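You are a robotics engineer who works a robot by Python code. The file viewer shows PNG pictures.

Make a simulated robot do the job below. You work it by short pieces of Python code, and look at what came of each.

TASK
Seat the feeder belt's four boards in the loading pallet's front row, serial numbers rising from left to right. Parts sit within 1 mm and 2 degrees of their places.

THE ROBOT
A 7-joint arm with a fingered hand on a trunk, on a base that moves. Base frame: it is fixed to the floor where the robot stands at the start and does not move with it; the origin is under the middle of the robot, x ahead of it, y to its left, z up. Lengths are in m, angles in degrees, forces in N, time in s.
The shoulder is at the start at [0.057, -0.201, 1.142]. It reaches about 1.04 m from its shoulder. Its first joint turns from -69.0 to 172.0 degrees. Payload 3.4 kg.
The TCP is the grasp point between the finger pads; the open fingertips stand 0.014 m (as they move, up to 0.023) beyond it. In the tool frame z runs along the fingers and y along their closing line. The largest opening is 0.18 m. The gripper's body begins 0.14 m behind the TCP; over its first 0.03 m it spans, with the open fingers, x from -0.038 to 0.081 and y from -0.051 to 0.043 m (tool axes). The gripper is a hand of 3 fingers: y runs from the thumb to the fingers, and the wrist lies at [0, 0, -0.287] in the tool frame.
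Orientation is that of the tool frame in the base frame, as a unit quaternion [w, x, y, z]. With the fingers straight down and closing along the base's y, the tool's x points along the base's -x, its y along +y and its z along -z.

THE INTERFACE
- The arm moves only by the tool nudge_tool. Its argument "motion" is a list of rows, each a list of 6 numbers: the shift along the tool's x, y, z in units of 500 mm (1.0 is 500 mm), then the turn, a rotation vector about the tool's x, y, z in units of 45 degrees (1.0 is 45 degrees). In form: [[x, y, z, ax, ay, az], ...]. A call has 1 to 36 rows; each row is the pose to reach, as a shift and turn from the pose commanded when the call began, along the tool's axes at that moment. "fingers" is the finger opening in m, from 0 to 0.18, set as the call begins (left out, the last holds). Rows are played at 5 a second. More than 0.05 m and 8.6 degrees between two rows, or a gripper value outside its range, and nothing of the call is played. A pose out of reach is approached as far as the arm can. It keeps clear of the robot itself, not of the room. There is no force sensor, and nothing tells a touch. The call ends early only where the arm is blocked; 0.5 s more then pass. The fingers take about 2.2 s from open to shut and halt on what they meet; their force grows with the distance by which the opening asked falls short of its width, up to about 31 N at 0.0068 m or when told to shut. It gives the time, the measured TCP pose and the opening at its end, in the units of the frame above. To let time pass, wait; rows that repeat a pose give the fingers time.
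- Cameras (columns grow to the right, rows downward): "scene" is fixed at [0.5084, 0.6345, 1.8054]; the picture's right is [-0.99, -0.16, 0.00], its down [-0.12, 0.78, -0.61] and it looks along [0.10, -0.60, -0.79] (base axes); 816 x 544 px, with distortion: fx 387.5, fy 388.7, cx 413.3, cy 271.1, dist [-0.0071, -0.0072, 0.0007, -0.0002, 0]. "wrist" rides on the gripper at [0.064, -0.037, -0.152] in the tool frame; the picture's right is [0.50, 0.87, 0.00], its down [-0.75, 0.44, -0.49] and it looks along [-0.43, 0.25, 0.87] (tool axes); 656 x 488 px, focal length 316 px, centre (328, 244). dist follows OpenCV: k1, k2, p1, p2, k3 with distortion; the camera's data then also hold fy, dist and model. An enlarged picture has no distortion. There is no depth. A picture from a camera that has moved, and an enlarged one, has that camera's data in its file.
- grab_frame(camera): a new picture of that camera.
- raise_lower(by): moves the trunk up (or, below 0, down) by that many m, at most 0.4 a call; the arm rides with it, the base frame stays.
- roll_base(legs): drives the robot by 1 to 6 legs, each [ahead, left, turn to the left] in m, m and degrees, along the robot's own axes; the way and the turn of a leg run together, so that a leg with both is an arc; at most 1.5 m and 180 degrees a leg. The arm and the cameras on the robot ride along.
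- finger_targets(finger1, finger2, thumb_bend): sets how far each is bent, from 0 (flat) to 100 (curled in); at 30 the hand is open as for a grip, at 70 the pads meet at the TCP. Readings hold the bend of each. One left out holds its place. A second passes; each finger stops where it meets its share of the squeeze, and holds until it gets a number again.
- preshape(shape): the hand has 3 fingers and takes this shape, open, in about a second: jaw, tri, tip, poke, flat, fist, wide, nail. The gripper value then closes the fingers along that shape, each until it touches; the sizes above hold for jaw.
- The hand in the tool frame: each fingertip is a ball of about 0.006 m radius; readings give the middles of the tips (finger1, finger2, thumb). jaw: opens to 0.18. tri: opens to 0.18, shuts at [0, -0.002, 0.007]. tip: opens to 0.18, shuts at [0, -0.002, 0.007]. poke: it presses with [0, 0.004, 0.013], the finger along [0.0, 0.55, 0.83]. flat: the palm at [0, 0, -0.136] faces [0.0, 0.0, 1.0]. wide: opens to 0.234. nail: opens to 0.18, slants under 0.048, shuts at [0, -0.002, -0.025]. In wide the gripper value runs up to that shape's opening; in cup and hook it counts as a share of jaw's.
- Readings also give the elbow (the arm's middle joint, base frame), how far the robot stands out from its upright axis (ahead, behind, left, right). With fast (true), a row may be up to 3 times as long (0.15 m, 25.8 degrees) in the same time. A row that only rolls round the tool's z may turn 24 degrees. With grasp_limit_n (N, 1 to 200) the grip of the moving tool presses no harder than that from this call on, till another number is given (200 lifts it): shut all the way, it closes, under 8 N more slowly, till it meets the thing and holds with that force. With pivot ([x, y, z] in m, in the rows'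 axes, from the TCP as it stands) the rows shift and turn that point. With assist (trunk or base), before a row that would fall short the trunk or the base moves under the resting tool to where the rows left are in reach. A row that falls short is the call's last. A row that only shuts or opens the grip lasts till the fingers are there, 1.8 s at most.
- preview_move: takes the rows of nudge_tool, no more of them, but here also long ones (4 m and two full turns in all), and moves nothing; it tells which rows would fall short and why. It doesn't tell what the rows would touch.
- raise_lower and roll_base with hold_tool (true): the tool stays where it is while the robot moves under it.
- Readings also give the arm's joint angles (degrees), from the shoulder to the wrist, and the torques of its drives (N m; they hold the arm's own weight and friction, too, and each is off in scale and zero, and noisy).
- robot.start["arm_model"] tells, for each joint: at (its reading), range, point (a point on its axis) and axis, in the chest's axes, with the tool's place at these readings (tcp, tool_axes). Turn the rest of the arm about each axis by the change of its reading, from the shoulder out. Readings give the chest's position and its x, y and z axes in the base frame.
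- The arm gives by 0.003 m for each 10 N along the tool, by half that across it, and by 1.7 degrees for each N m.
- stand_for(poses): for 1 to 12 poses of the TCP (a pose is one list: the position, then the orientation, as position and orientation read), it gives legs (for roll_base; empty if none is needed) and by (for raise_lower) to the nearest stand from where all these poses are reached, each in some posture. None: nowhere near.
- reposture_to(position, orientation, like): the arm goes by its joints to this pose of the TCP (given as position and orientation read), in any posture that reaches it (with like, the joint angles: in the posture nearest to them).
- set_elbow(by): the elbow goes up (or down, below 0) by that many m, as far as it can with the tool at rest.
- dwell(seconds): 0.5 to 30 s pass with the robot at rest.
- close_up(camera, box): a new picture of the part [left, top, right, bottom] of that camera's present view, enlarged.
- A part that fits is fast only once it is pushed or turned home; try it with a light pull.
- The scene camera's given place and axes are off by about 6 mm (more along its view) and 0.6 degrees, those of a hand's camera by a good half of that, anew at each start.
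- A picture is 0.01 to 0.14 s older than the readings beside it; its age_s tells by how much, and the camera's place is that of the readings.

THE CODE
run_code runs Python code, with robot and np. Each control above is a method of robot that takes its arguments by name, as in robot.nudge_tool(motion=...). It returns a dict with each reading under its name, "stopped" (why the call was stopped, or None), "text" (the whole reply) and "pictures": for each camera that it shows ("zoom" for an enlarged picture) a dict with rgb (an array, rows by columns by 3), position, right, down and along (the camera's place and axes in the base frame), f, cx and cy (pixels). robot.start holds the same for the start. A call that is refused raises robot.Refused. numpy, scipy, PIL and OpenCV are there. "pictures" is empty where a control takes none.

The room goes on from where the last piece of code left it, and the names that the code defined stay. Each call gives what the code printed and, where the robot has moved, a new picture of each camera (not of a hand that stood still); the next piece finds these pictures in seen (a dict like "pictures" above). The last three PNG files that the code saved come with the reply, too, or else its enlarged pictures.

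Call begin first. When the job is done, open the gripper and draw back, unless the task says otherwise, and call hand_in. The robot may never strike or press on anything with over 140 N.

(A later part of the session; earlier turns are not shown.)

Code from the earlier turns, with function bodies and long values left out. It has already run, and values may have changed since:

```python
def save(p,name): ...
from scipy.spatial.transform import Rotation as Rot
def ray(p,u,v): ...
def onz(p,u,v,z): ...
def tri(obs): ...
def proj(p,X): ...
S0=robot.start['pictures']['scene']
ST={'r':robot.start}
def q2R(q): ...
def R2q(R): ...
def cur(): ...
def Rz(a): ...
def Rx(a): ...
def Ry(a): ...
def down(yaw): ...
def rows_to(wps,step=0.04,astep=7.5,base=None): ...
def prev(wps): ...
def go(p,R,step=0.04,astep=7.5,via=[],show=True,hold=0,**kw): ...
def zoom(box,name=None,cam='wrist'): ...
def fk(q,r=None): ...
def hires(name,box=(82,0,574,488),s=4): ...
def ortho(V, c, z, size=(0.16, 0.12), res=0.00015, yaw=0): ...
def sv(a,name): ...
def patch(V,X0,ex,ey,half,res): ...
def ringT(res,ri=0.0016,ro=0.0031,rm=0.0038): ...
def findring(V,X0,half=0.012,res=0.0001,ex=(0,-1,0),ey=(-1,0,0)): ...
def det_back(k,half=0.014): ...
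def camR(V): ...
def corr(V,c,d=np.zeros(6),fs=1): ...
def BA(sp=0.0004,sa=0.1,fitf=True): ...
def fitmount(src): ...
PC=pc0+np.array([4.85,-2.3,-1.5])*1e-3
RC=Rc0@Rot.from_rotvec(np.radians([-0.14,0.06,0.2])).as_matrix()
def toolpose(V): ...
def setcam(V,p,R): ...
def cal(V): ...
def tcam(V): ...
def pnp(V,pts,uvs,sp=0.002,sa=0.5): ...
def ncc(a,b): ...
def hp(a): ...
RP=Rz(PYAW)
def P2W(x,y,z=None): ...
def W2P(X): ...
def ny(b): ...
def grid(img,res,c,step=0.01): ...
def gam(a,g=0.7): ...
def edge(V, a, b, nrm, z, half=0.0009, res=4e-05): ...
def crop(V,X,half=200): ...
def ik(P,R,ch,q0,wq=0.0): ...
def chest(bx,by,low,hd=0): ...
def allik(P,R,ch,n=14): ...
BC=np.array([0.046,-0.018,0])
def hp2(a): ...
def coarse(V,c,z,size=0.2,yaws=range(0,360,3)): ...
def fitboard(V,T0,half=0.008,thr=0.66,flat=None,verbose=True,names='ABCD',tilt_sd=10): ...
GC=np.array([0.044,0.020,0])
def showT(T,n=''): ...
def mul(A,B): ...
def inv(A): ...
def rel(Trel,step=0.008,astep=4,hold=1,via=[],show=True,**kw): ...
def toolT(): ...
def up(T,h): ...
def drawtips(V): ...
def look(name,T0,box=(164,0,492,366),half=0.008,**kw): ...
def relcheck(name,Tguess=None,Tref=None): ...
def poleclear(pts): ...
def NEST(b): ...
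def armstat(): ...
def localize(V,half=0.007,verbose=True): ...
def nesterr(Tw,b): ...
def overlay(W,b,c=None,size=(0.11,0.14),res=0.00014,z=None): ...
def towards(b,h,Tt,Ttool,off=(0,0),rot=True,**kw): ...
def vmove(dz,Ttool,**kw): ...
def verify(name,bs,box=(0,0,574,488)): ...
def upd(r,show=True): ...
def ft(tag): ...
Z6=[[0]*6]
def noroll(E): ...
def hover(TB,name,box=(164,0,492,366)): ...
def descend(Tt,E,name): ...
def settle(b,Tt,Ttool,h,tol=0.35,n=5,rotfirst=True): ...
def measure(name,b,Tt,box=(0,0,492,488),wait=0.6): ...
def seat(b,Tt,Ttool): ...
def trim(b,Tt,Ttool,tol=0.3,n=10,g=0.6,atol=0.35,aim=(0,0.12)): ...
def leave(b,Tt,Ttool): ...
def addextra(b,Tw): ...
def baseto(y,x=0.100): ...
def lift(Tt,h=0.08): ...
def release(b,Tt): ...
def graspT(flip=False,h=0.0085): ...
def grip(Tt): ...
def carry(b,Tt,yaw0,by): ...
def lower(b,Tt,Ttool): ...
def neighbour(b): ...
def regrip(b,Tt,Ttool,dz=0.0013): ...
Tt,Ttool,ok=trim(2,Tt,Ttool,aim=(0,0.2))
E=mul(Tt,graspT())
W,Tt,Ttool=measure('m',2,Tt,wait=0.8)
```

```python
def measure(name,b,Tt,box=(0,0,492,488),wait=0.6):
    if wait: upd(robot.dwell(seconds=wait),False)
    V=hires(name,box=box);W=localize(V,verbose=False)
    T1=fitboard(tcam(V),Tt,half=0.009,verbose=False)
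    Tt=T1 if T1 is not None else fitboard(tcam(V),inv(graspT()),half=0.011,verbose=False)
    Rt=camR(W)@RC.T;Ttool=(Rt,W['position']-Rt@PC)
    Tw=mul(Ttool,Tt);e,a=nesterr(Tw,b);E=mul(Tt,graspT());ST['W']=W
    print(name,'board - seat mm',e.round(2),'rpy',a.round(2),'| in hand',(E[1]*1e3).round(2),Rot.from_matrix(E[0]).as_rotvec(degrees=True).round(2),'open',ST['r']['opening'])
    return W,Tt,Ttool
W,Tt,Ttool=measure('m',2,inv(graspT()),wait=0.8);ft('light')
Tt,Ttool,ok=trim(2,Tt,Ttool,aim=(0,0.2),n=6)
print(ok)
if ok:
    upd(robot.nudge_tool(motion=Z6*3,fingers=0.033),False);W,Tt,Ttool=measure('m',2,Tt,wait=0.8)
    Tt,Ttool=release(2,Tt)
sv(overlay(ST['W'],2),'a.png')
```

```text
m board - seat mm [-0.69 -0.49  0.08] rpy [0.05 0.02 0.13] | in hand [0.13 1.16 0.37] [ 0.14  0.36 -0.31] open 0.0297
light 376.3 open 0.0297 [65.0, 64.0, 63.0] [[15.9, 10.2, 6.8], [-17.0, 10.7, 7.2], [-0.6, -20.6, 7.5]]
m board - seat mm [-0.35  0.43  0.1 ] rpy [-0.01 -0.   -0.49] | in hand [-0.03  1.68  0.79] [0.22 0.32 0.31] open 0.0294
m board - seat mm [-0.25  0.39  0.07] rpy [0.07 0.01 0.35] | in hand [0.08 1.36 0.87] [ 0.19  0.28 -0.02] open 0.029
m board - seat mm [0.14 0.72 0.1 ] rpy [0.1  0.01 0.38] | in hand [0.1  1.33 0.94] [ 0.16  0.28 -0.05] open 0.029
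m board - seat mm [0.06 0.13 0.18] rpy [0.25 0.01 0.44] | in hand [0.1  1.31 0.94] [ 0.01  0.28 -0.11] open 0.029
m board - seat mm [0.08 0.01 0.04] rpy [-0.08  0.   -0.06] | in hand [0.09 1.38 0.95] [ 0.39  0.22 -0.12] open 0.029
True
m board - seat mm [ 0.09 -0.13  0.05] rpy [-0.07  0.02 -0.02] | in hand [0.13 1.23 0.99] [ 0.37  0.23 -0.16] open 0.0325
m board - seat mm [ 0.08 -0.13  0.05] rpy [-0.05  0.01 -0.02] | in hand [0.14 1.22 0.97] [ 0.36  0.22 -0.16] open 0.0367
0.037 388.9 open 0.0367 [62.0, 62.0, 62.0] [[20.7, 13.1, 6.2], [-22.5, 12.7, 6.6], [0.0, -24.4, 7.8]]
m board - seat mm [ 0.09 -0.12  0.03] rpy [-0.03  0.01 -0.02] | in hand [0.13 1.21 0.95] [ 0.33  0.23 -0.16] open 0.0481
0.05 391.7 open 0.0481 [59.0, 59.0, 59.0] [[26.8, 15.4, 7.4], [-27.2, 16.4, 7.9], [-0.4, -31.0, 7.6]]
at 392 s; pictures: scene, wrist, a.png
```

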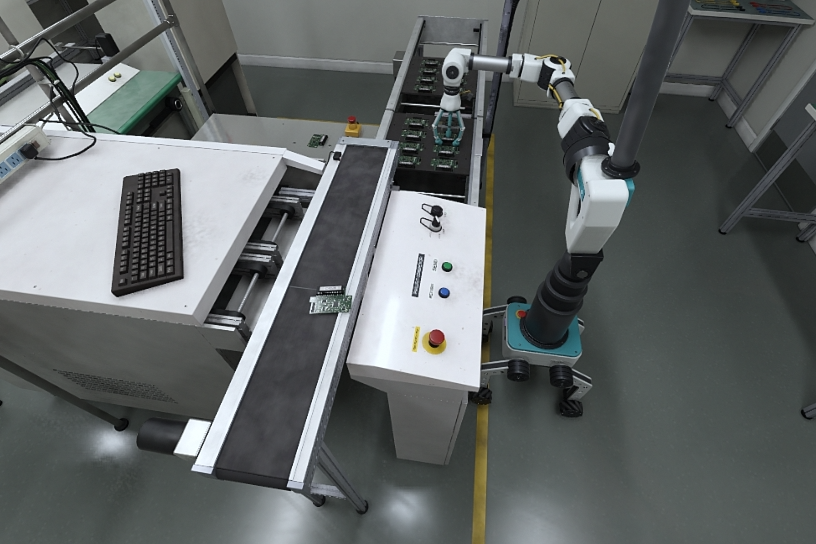

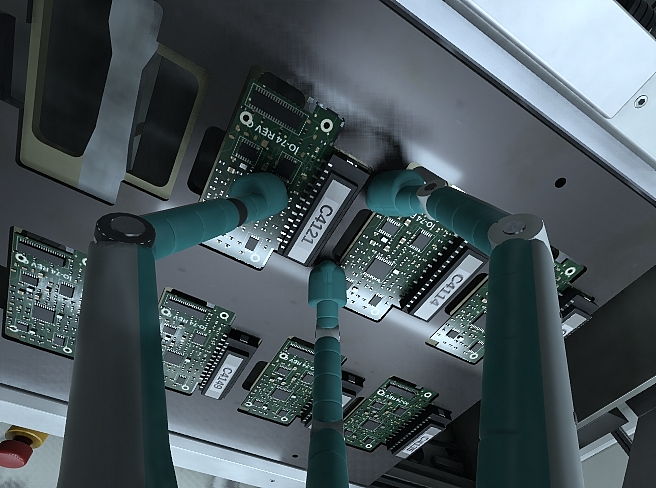

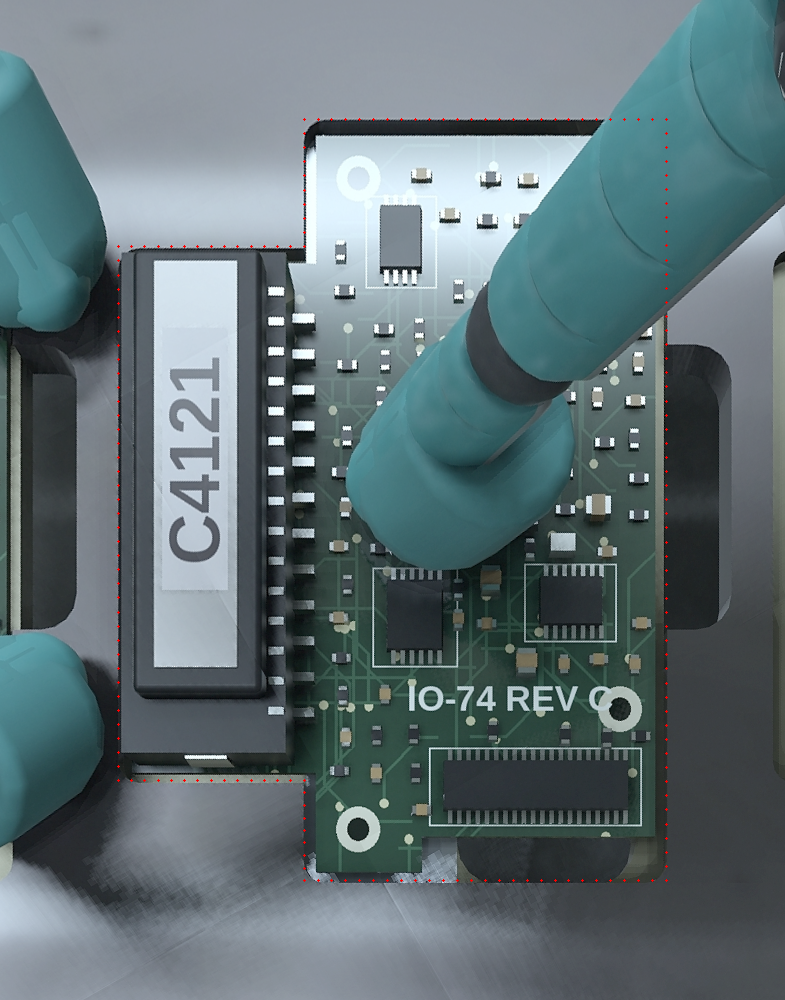

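```python
def leave(b,Tt,Ttool):
    E=mul(Tt,graspT());M=Ttool[0].T
    s=np.array([0,E[1][1]+0.0008,0])
    rel((np.eye(3),s+M@np.array([0,0,0.03])),via=[(np.eye(3),s+M@np.array([0,0,0.0015]))]*2,step=0.005)
    p,R=cur()
    go([p[0]+0.01,p[1]+0.03,0.945],down(-15),step=0.02,fingers=0.16,hold=5)
leave(2,Tt,Ttool)
W,o=verify('v2',[1,2])
sv(overlay(W,1),'a.png')
```

```text
t 393.8 pos [ 0.5805 -0.7882  0.8964] rpy [ 0.34 -0.23  0.11] open 0.0481 stopped None q [117.4, 84.7, -104.9, 83.2, -88.8, 95.0, 88.2]
t 395.5 pos [ 0.5918 -0.7564  0.9446] rpy [ -0.26   0.2  -14.93] open 0.1585 stopped None q [119.6, 81.1, -101.4, 84.3, -88.2, 101.0, 107.9]
loc [(0, 'A'), (0, 'B'), (0, 'C'), (0, 'D'), (1, 'B'), (1, 'C'), (1, 'D'), (2, 'A'), (2, 'B'), (2, 'C'), (2, 'D'), (3, 'A'), (3, 'D')] [ 0.59 -0.54 -0.88] [ 0.02 -0.12  0.08] rms 0.041
rings [('A', 0.92), ('B', 0.76), ('C', 0.86), ('D', 0.92)] rms 0.031
nest 1 board - seat mm [ 0.08 -0.24  0.17] rpy [ 0.    0.11 -0.01]
rings [('A', 0.93), ('B', 0.8), ('C', 0.89), ('D', 0.95)] rms 0.049
nest 2 board - seat mm [ 0.1  -0.12  0.06] rpy [ 0.    0.03 -0.01]
at 396 s; pictures: scene, wrist, a.png
```

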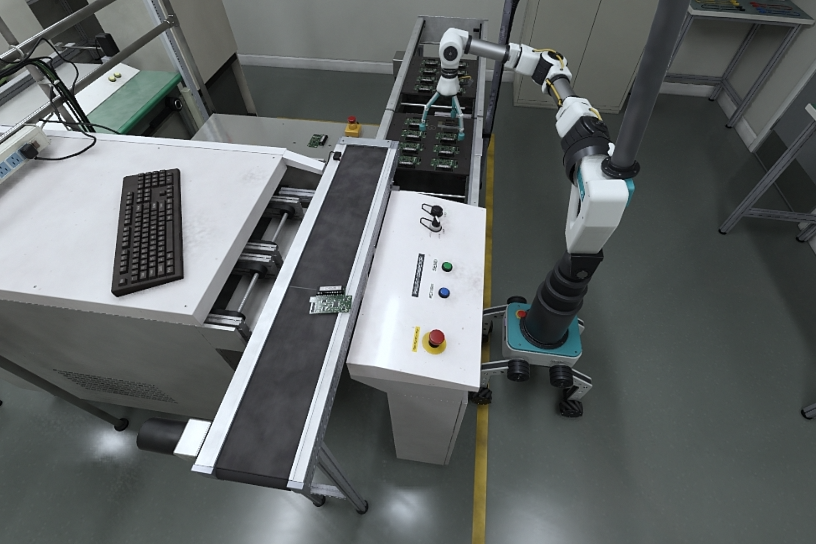

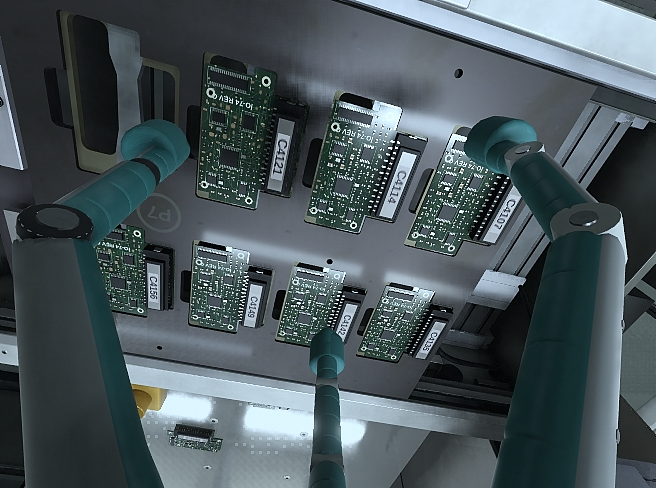

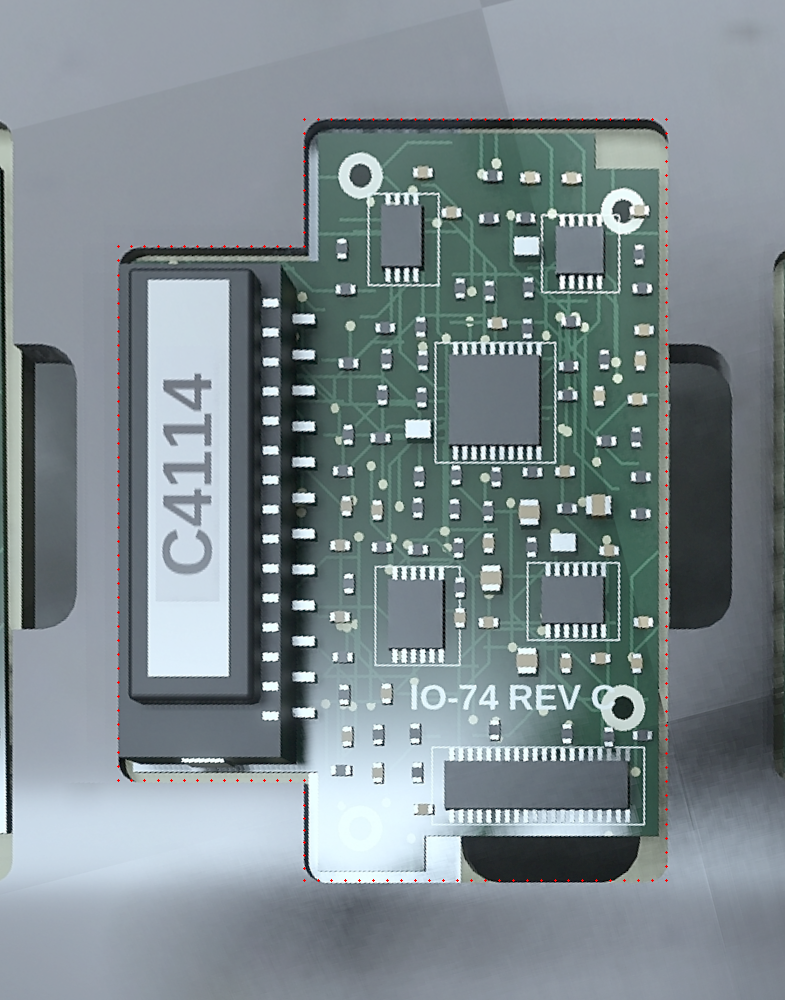

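```python
r=go([0.61,-0.58,1.10],down(0),step=0.03,via=[([0.60,-0.68,1.0],down(0))],fingers=0.14)
baseto(0.33)
upd(robot.dwell(seconds=1.5),False)
wps=[([0.72,0.05,1.11],down(90)),([0.81,0.12,1.09],down(180))]
prev(wps)
r=go(*wps[1],via=wps[:1],hold=1)
upd(robot.dwell(seconds=0.6),False)
V=cal(hires('b4'))
T,sc=coarse(V,(0.795,0.155),1.016,size=0.16,yaws=range(165,205,3));print(sc);showT(T)
T=fitboard(V,T,half=0.012);showT(T);TB=T
sv(ortho(V,T[0]@BC+T[1],T[1][2],(0.2,0.2),0.00025),'a.png')
```

```text
t 398.5 pos [ 0.6086 -0.5806  1.1005] rpy [-0.23  0.11 -0.34] open 0.14 stopped None q [130.2, 62.5, -96.9, 87.6, -75.8, 112.9, 117.3]
t 402.1 pos [ 0.6104 -0.0252  1.1012] rpy [-0.23 -0.   -0.34] open 0.14 stopped None q [130.3, 62.4, -96.9, 87.7, -75.7, 113.0, 117.4]
   base [0.0991, 0.3282, -0.0] elbow [0.3322, -0.1976, 1.2468] pole clearance 0.831
would fall short: row 5 (row 5: joint 3, 7 at its end (1 is at the shoulder); short by 0.019 m and 107.0 degrees; another posture of the arm reaches the last pose; with assist the robot looks for a place from which the rows are in reach)
fingertips at the last pose, as now bent (base frame): [[0.876, 0.083, 1.081], [0.744, 0.082, 1.08], [0.81, 0.198, 1.081]]
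t 409.8 pos [0.8105 0.1222 1.0883] rpy [  -0.11   -0.23 -180.  ] open 0.14 stopped None q [119.8, 25.8, -96.0, 43.0, -79.1, 107.2, -72.4]
0.6439012
 conn [0.7977 0.1251 1.016 ] rpy [   0.    0. -171.]
rings [('A', 0.89), ('B', 0.77), ('C', 0.87), ('D', 0.94)] rms 0.03
 conn [0.7967 0.1243 1.0131] rpy [  -0.63   -3.77 -171.14]
at 410 s; pictures: scene, wrist, a.png
```

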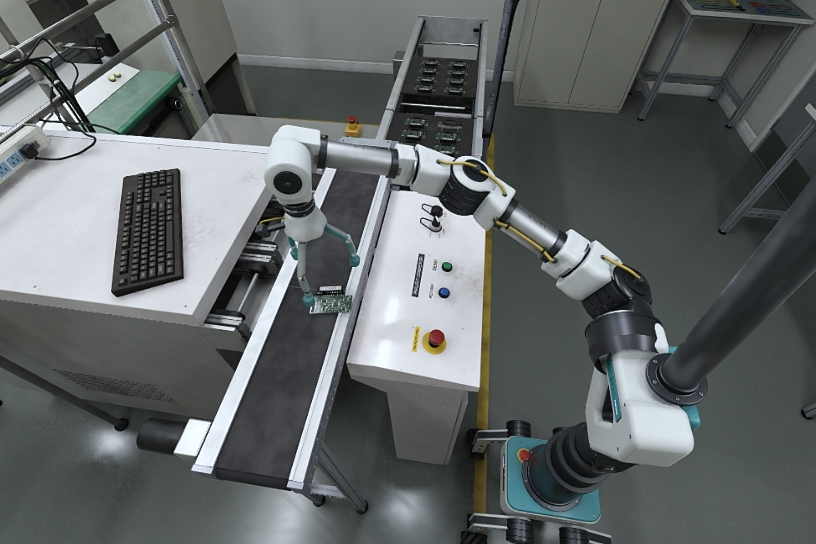

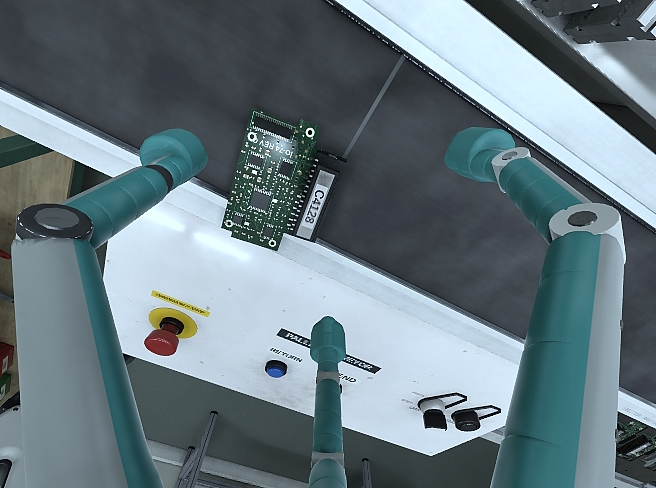

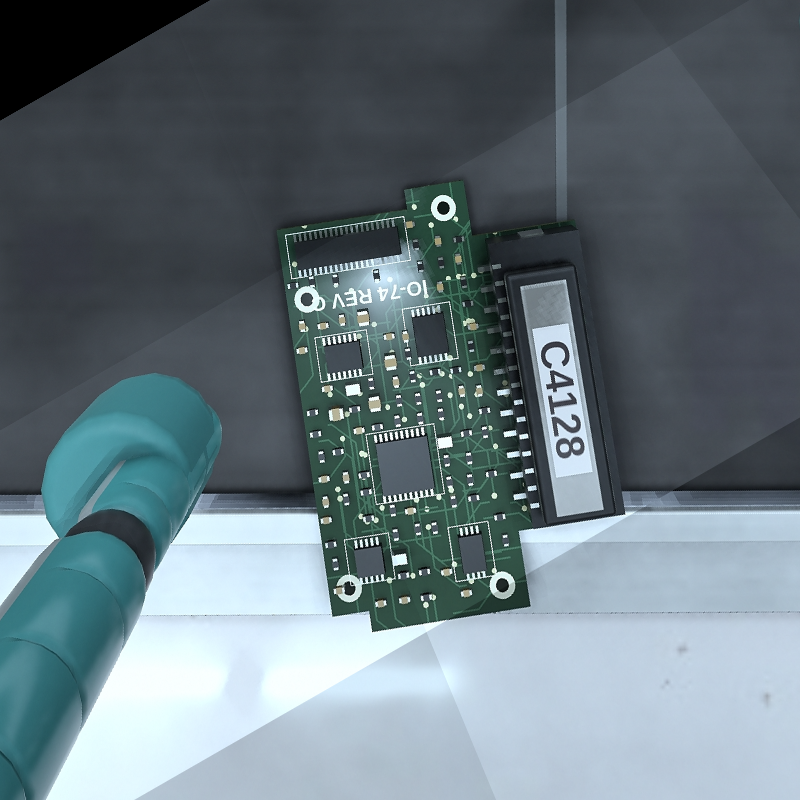

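```python
V,Tt,E=hover(TB,'h')
V,Tt,E=descend(Tt,E,'g')
sv(drawtips(V)[300:1300,200:1100],'a.png')
u,v=proj(S0,cur()[0]);Z=zoom([u-30,v-20,u+30,v+20],'b.png','scene')
```

```text
t 412.6 pos [0.7993 0.116  1.0501] rpy [  -0.64   -3.75 -171.14] open 0.0502 stopped None q [114.8, 27.1, -95.1, 44.8, -79.9, 107.0, -80.6]
rings [('A', 0.92), ('C', 0.88), ('D', 0.93)] rms 0.0
h to grasp [-0.36 -0.7  22.31] [ 0.14  0.05 -0.07] tips [[0.0272, 0.0174, 0.0069], [-0.0269, 0.0156, 0.007], [0.0004, -0.031, 0.0072]]
t 414.7 pos [0.7965 0.1169 1.0294] rpy [  -0.53   -3.98 -171.26] open 0.0509 stopped None q [113.1, 28.5, -95.1, 47.8, -80.2, 105.2, -79.1]
rings [('A', 0.92), ('C', 0.88), ('D', 0.94)] rms 0.0
g to grasp [ 0.07 -0.07 -0.09] [ 0.17 -0.02 -0.06] tips [[0.0272, 0.0174, 0.0069], [-0.0269, 0.0156, 0.007], [0.0004, -0.031, 0.0072]]
at 415 s; pictures: scene, wrist, a.png, b.png
```

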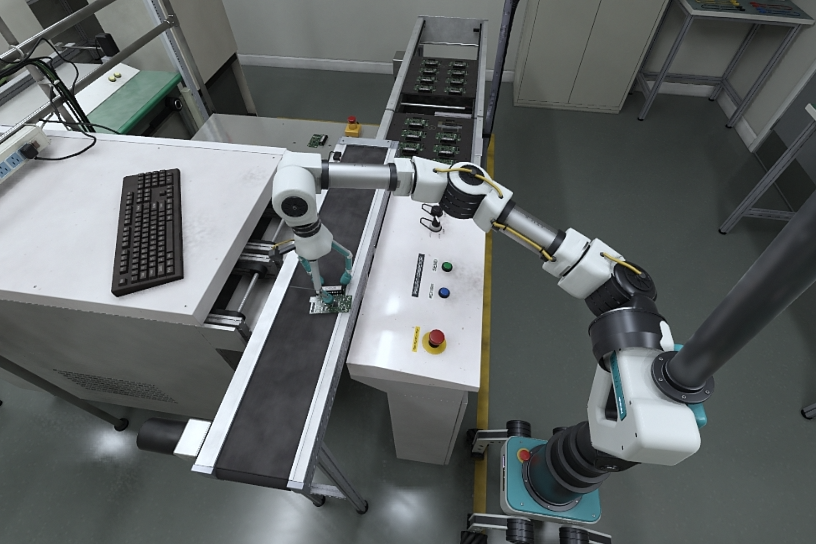

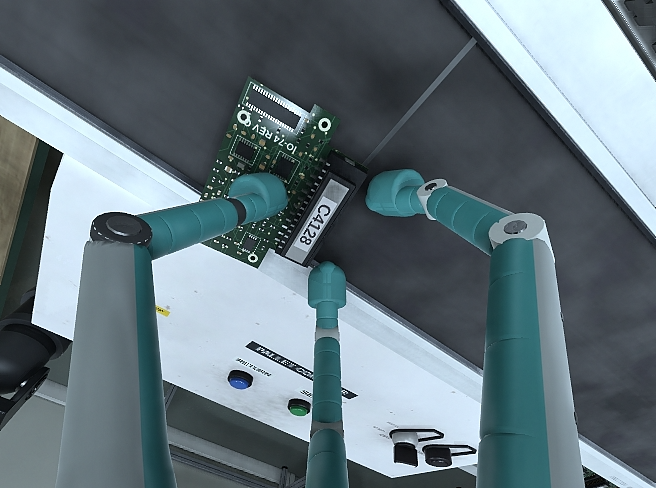

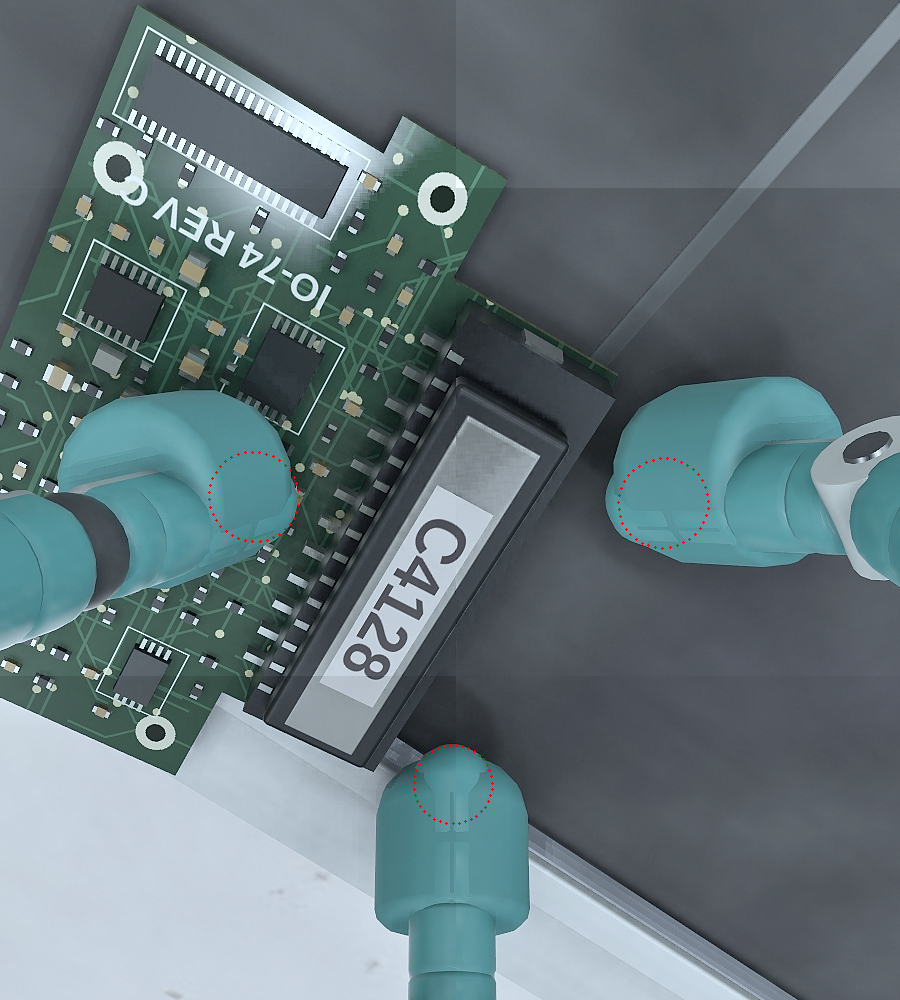

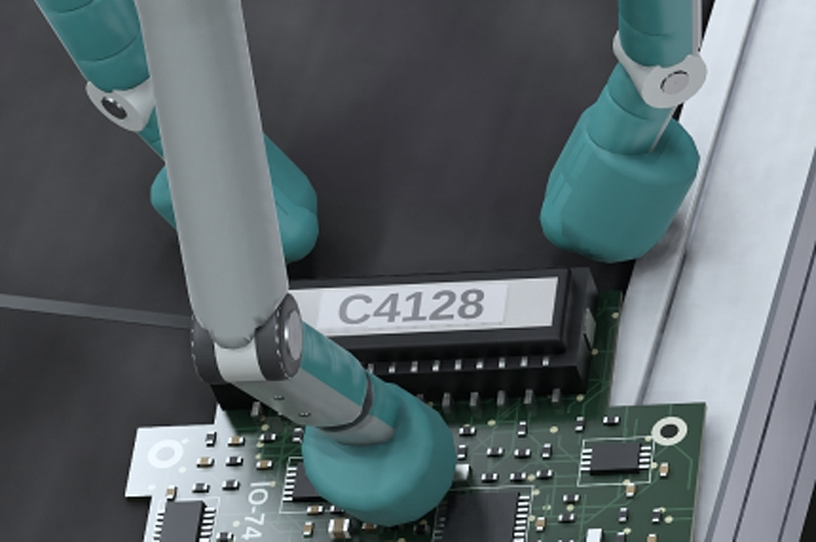

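```python
V,Tt,E=grip(Tt)
V,Tt,E=lift(Tt)
for i in range(2):
    upd(robot.dwell(seconds=2),False);V,Tt,E=look('l',Tt,verbose=False);ft('')
u,v=proj(S0,cur()[0]);Z=zoom([u-30,v-20,u+30,v+20],'b.png','scene')
```

```text
0.036 416.7 open 0.0362 [61.0, 61.0, 62.0] [[22.4, 12.5, 8.0], [-22.9, 13.0, 7.8], [0.4, -23.9, 7.9]]
0.028 418.2 open 0.0285 [65.0, 65.0, 63.0] [[15.1, 10.0, 5.9], [-15.0, 9.6, 6.3], [0.2, -21.3, 7.3]]
0.02 419.1 open 0.0268 [67.0, 67.0, 63.0] [[10.7, 9.3, 5.6], [-10.9, 8.9, 4.9], [-0.1, -19.6, 7.2]]
c to grasp [ 0.21  0.87 -0.72] [-0.53 -0.34  0.02] tips [[0.0107, 0.0093, 0.0056], [-0.0109, 0.0089, 0.0049], [-0.0001, -0.0196, 0.0072]]
t 421.3 pos [0.7975 0.1163 1.0532] rpy [  -0.53   -3.87 -171.26] open 0.0258 stopped None q [114.9, 27.3, -94.8, 45.4, -80.0, 107.3, -80.1]
rings [('A', 0.93), ('C', 0.88), ('D', 0.92)] rms 0.001
l to grasp [ 0.25  1.12 -1.5 ] [-3.45 -0.4   0.12] tips [[0.0075, 0.0095, 0.0038], [-0.0074, 0.0085, 0.0046], [0.0005, -0.0195, 0.0067]]
l to grasp [ 0.32  1.02 -1.17] [-2.76 -0.94  0.03] tips [[0.007, 0.009, 0.0047], [-0.0074, 0.0085, 0.0046], [0.0002, -0.0194, 0.0063]]
 423.9 open 0.0245 [69.0, 69.0, 63.0] [[7.0, 9.0, 4.7], [-7.4, 8.5, 4.6], [0.2, -19.4, 6.3]]
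l to grasp [ 0.17  1.   -1.25] [-2.92 -0.46  0.29] tips [[0.0054, 0.0092, 0.0043], [-0.0074, 0.0085, 0.0046], [0.0002, -0.0194, 0.0063]]
 425.9 open 0.0249 [69.0, 69.0, 63.0] [[5.4, 9.2, 4.3], [-7.4, 8.5, 4.6], [0.2, -19.4, 6.3]]
at 426 s; pictures: scene, wrist, b.png
```

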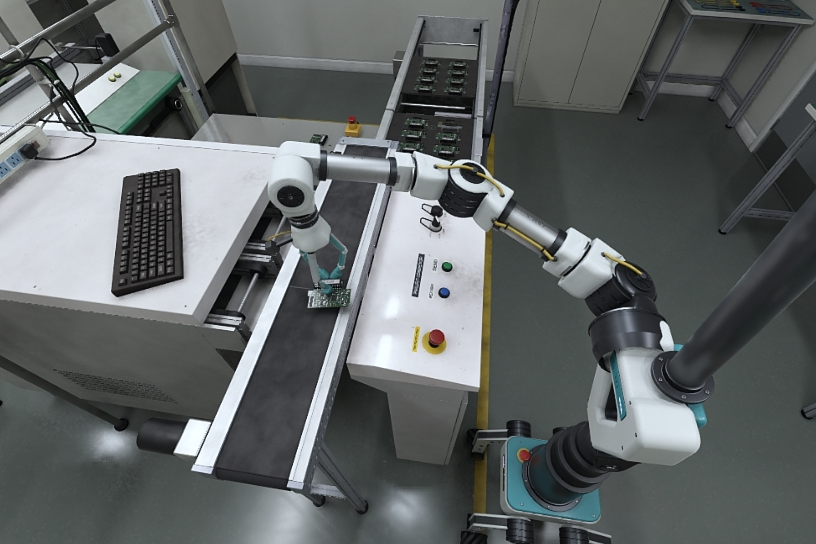

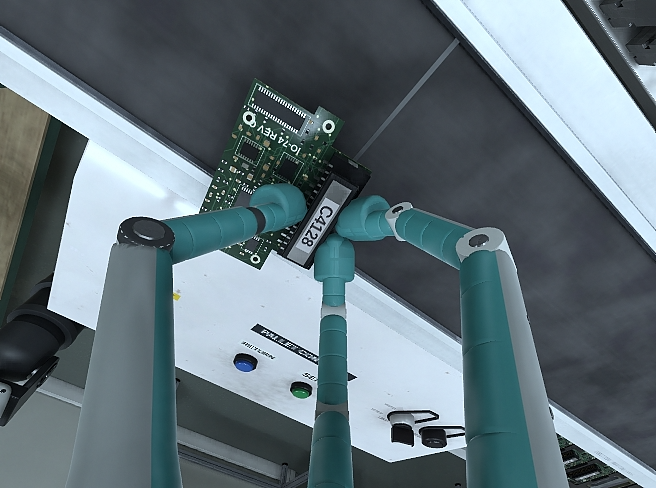

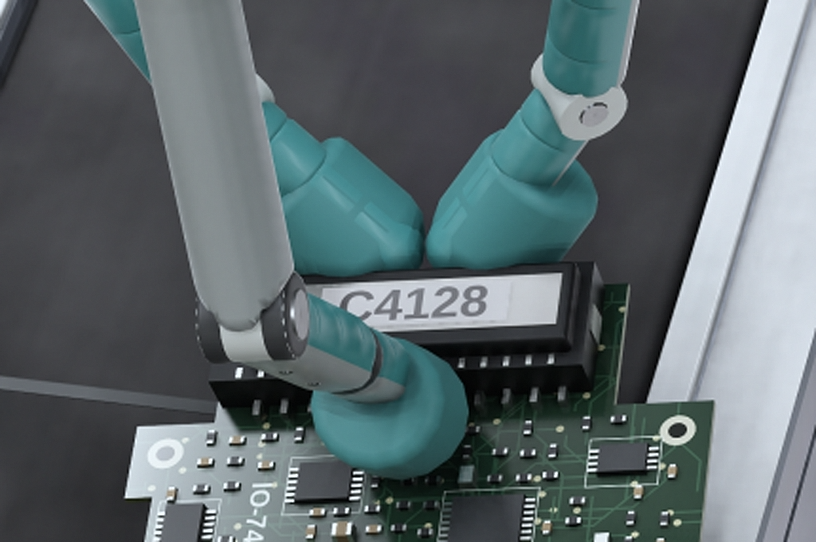

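```python
r=go([0.825,0.11,1.055],down(150),step=0.01,astep=5)
r=go([0.83,0.10,1.055],down(0),step=0.01,astep=6,via=[([0.83,0.10,1.055],down(75))])
upd(robot.dwell(seconds=1),False);V,Tt,E=look('l',Tt,verbose=False);ft('')
upd(robot.dwell(seconds=2),False);V,Tt,E=look('l',Tt,verbose=False);ft('')
u,v=proj(S0,cur()[0]);Z=zoom([u-30,v-20,u+30,v+20],'b.png','scene')
```

```text
t 428.1 pos [0.8249 0.1103 1.0546] rpy [ -0.2    0.3  150.09] open 0.0249 stopped None q [115.1, 26.5, -95.2, 42.5, -81.3, 103.6, -43.9]
t 433.9 pos [0.8306 0.1011 1.0556] rpy [0.12 0.23 0.23] open 0.0249 stopped None q [119.3, 25.6, -103.4, 39.7, -74.7, 102.5, 103.2]
l to grasp [ 0.23  0.86 -1.46] [-3.4  -0.38  0.24] tips [[0.0054, 0.0092, 0.0043], [-0.005, 0.0091, 0.0045], [0.0002, -0.0194, 0.0063]]
 434.9 open 0.0249 [69.0, 69.0, 63.0] [[5.4, 9.2, 4.3], [-5.0, 9.1, 4.5], [0.2, -19.4, 6.3]]
l to grasp [ 0.1   0.84 -1.51] [-3.57  0.07  0.48] tips [[0.0054, 0.0092, 0.0043], [-0.005, 0.0091, 0.0045], [0.0002, -0.0194, 0.0063]]
 436.9 open 0.025 [69.0, 69.0, 63.0] [[5.4, 9.2, 4.3], [-5.0, 9.1, 4.5], [0.2, -19.4, 6.3]]
at 437 s; pictures: scene, wrist, b.png
```

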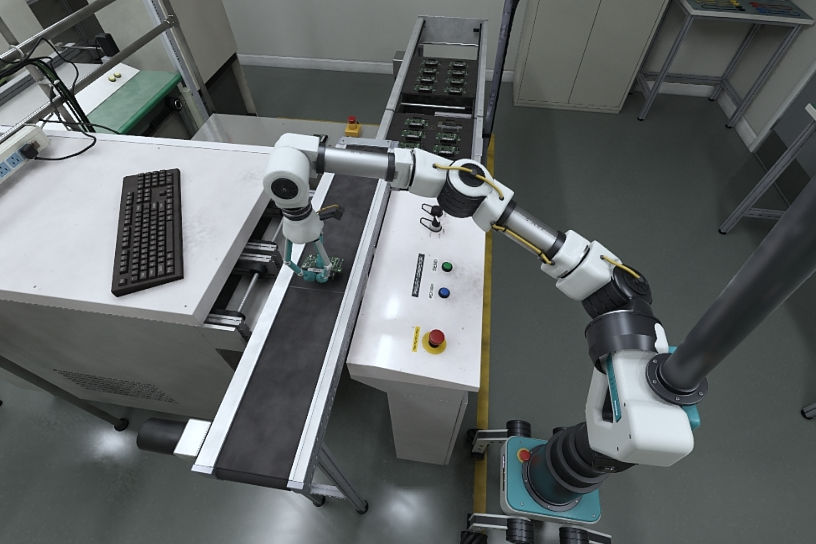

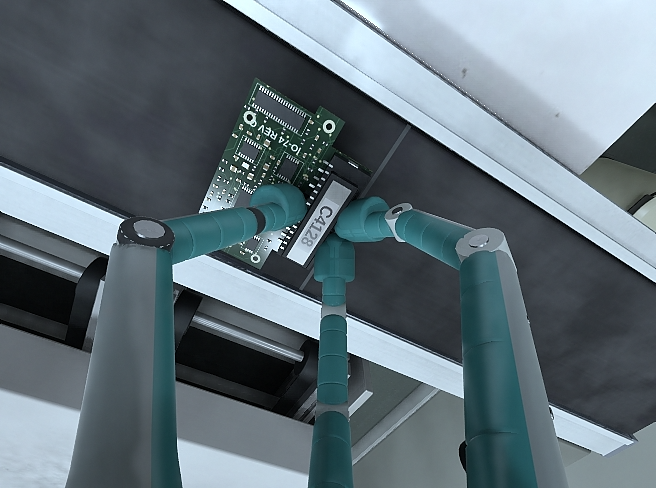

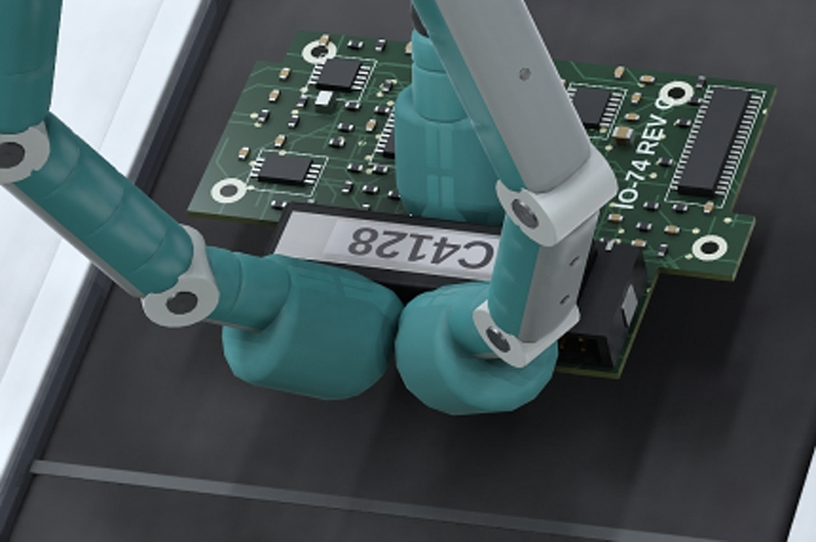

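```python
Tw=mul(toolT(),Tt);showT(Tw)
p,R=cur();dz=1.0102-(Tw[0]@GC+Tw[1])[2]+0.0007
go(p+[0,0,dz],R,step=0.004,hold=1)
upd(robot.dwell(seconds=0.6),False);V,Tt,E=look('l',Tt);showT(mul(toolT(),Tt))
for f in [0.033,0.040,0.050]: upd(robot.nudge_tool(motion=Z6*3,fingers=f),False)
upd(robot.dwell(seconds=0.6),False);V,Tt,E=look('l',Tt)
V,Tt,E=descend(Tt,(E[0],E[1]+[0,0.0006,0.0007]),'g')
V,Tt,E=grip(Tt)
V,Tt,E=lift(Tt)
for i in range(2):
    upd(robot.dwell(seconds=2),False);V,Tt,E=look('l',Tt,verbose=False);ft('')
u,v=proj(S0,cur()[0]);Z=zoom([u-30,v-20,u+30,v+20],'b.png','scene')
```

```text
conn [0.8293 0.0955 1.0407] rpy [ 3.68  0.31 -0.13]
t 439.0 pos [0.8293 0.1003 1.0269] rpy [0.   0.23 0.23] open 0.0249 stopped None q [117.3, 27.1, -103.4, 43.1, -75.3, 99.9, 104.8]
rings [('A', 0.91), ('C', 0.88), ('D', 0.94)] rms 0.0
l to grasp [ 0.23  1.19 -1.14] [-1.33 -0.13  0.28] tips [[0.0054, 0.0092, 0.0043], [-0.005, 0.0091, 0.0045], [0.0004, -0.0193, 0.0066]]
 conn [0.8281 0.0949 1.0117] rpy [ 1.33 -0.13 -0.05]
rings [('A', 0.91), ('C', 0.87), ('D', 0.94)] rms 0.0
l to grasp [0.2  0.68 0.03] [ 0.21 -0.12  0.44] tips [[0.0273, 0.016, 0.0066], [-0.0276, 0.0162, 0.007], [0.0002, -0.0321, 0.007]]
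t 444.6 pos [0.8306 0.102  1.0266] rpy [-0.    0.11 -0.34] open 0.0504 stopped None q [117.2, 27.0, -103.4, 43.0, -75.2, 99.9, 105.3]
rings [('A', 0.92), ('C', 0.88), ('D', 0.94)] rms 0.0
g to grasp [-0.04  0.22  0.  ] [ 0.05 -0.15 -0.09] tips [[0.0273, 0.016, 0.0066], [-0.0276, 0.0162, 0.007], [0.0003, -0.0314, 0.0071]]
0.036 446.8 open 0.037 [62.0, 62.0, 62.0] [[22.1, 13.5, 7.7], [-21.8, 12.9, 6.9], [0.1, -24.9, 6.5]]
0.028 448.3 open 0.0284 [66.0, 67.0, 63.0] [[12.9, 9.0, 5.0], [-12.4, 9.3, 5.8], [-0.6, -20.7, 7.0]]
0.02 449.2 open 0.0273 [67.0, 67.0, 63.0] [[11.0, 7.6, 5.4], [-11.9, 7.6, 5.6], [-0.7, -20.2, 6.2]]
c to grasp [-0.1   0.57 -0.58] [ 0.1  -0.15 -0.18] tips [[0.011, 0.0076, 0.0054], [-0.0119, 0.0076, 0.0056], [-0.0007, -0.0202, 0.0062]]
t 451.4 pos [0.8298 0.1004 1.0503] rpy [ 0.11  0.23 -0.23] open 0.0243 stopped None q [118.8, 25.9, -103.1, 40.5, -75.0, 102.1, 104.1]
rings [('A', 0.92), ('C', 0.87), ('D', 0.94)] rms 0.001
l to grasp [-0.47 -0.64 -1.23] [-3.17  0.27  0.92] tips [[0.0058, 0.0079, 0.0043], [-0.0059, 0.0066, 0.0046], [0.0004, -0.021, 0.0071]]
l to grasp [-0.35 -0.94 -1.23] [-2.99 -0.4   0.7 ] tips [[0.0058, 0.0079, 0.0043], [-0.0067, 0.0061, 0.0041], [0.0004, -0.021, 0.0071]]
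 454.0 open 0.0252 [70.0, 70.0, 63.0] [[5.8, 7.9, 4.3], [-6.7, 6.1, 4.1], [0.4, -21.0, 7.1]]
l to grasp [-0.43 -0.88 -1.21] [-2.95 -0.39  0.95] tips [[0.0058, 0.0079, 0.0043], [-0.0065, 0.0066, 0.0054], [0.0004, -0.021, 0.0071]]
 456.0 open 0.0252 [70.0, 70.0, 63.0] [[5.8, 7.9, 4.3], [-6.5, 6.6, 5.4], [0.4, -21.0, 7.1]]
at 456 s; pictures: scene, wrist, b.png
```

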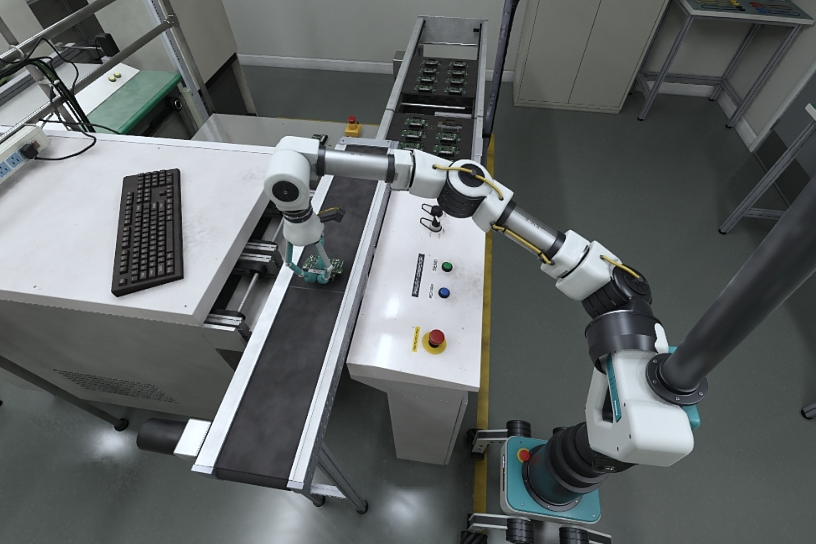

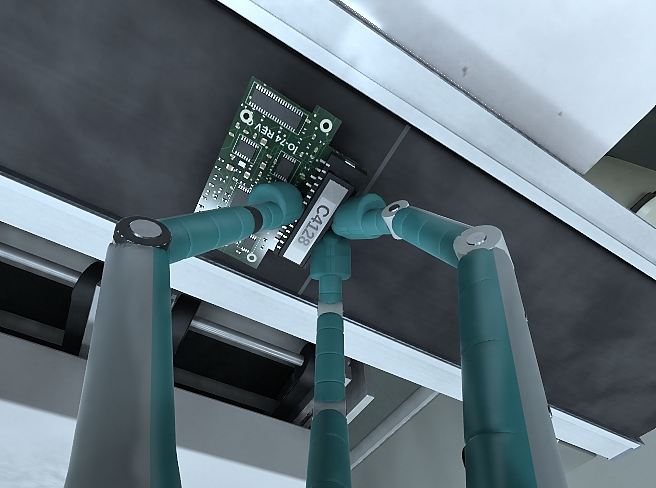

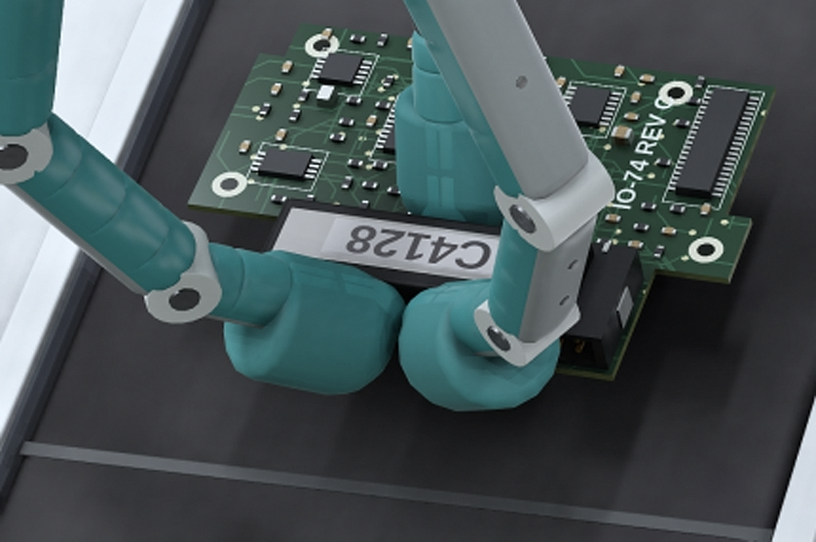

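```python
p,R=cur()
r=go(p,R,via=[(p+[0,-0.08,0],R),(p+[0,0.03,0],R),(p+[0,-0.08,0.01],R)],step=0.025,hold=1)
upd(robot.dwell(seconds=1),False);V,Tt,E=look('l',Tt,verbose=False);ft('')
upd(robot.dwell(seconds=12),False);V,Tt,E=look('l',Tt,verbose=False);ft('')
sv(np.zeros((8,8,3),np.uint8),'a.png')
```

```text
t 460.1 pos [0.83   0.1008 1.05  ] rpy [-0.23  0.23 -0.34] open 0.0252 stopped None q [118.2, 25.8, -101.2, 40.4, -76.9, 102.8, 104.3]
l to grasp [-0.55 -0.9  -1.22] [-3.04 -0.39  1.09] tips [[0.0058, 0.0079, 0.0043], [-0.0065, 0.0066, 0.0054], [0.0004, -0.021, 0.0071]]
 461.1 open 0.0252 [70.0, 69.0, 63.0] [[5.8, 7.9, 4.3], [-6.5, 6.6, 5.4], [0.4, -21.0, 7.1]]
l to grasp [-0.56 -0.93 -1.28] [-3.12 -0.36  1.09] tips [[0.0058, 0.0079, 0.0043], [-0.0065, 0.0066, 0.0054], [0.0004, -0.021, 0.0071]]
 473.1 open 0.0252 [70.0, 69.0, 63.0] [[5.8, 7.9, 4.3], [-6.5, 6.6, 5.4], [0.4, -21.0, 7.1]]
at 473 s; pictures: scene, wrist, a.png
```

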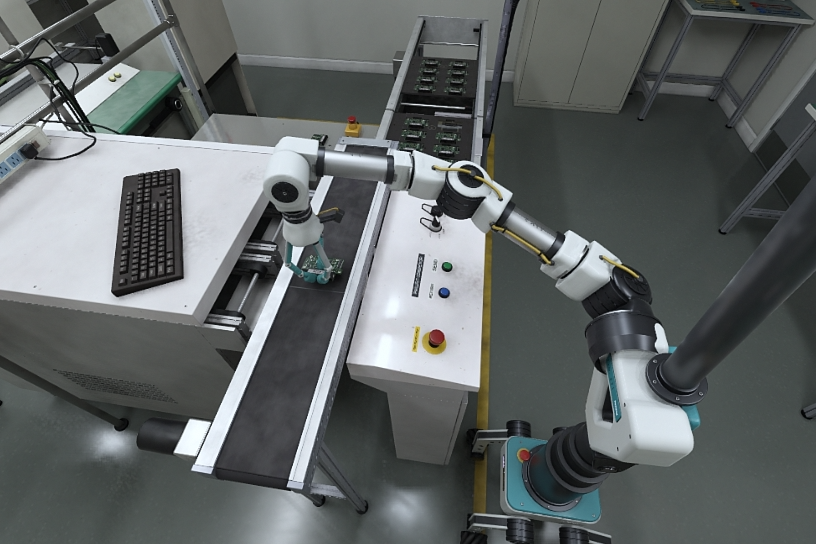

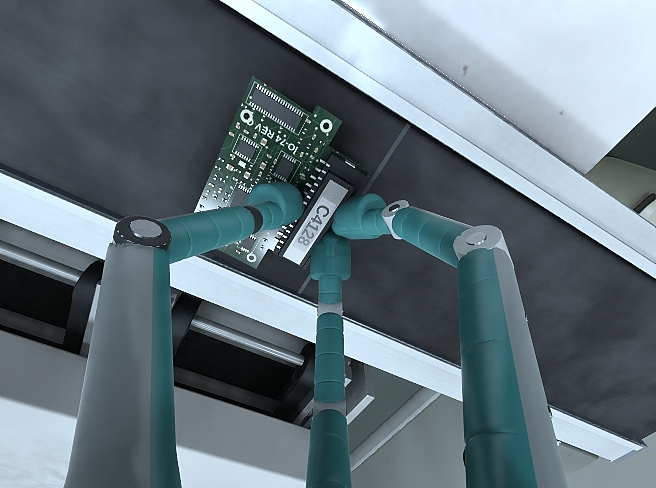

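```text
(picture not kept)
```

```python
for by in (-0.18,-0.20,-0.22):
    q,e,pts=ik(np.array([0.582,-0.88,0.865]),down(0),chest(0.10,by,0),np.array([120,85,-105,75,-89,92,80.]));print(by,q.round(0),round(e,1),round(poleclear(pts),3))
W,Tt,Ttool=carry(3,Tt,0,-0.205)
sv(overlay(W,3),'a.png')
Z=zoom([420,0,600,140],'b.png','scene')
```

```text
-0.18 [ 119.   81. -117.   57.  -84.   87.   65.] 0.0 0.174
-0.2 [ 120.   82. -117.   62.  -85.   88.   69.] 0.0 0.164
-0.22 [ 121.   83. -117.   66.  -86.   88.   72.] 0.0 0.153
t 475.1 pos [0.7608 0.0629 1.0989] rpy [-0.11  0.11 -0.34] open 0.0252 stopped None q [122.3, 37.5, -98.5, 57.5, -77.3, 106.9, 110.5]
t 477.3 pos [ 0.6224 -0.0266  1.0892] rpy [-0.12 -0.57  0.12] open 0.0252 stopped None q [126.4, 62.4, -95.4, 87.3, -77.6, 110.9, 116.1]
   base [0.102, 0.3337, 0.0] elbow [0.336, -0.1984, 1.2465] pole clearance 0.83
t 480.6 pos [ 0.618  -0.5628  1.0886] rpy [ 0.11 -0.23  0.23] open 0.0252 stopped None q [126.3, 62.1, -95.4, 87.1, -77.3, 111.0, 116.2]
   base [0.0994, -0.2063, -0.2] elbow [0.3346, -0.7343, 1.2469] pole clearance 0.298
every row is in reach
fingertips at the last pose, as now bent (base frame): [[0.574, -0.875, 0.91], [0.587, -0.875, 0.91], [0.58, -0.903, 0.908]]
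t 486.7 pos [ 0.5788 -0.8802  0.913 ] rpy [-3.32  0.27  1.25] open 0.0254 stopped None q [111.1, 82.4, -97.4, 65.8, -94.8, 96.2, 71.3]
   base [0.0994, -0.2061, -0.2] elbow [0.229, -0.785, 1.1678] pole clearance 0.173
m board - seat mm [-1.58 -0.82 50.3 ] rpy [-0.13 -0.2  -0.41] | in hand [-0.76 -0.96 -1.31] [-3.22 -0.39  1.26] open 0.0254
at 487 s; pictures: scene, wrist, a.png, b.png
```

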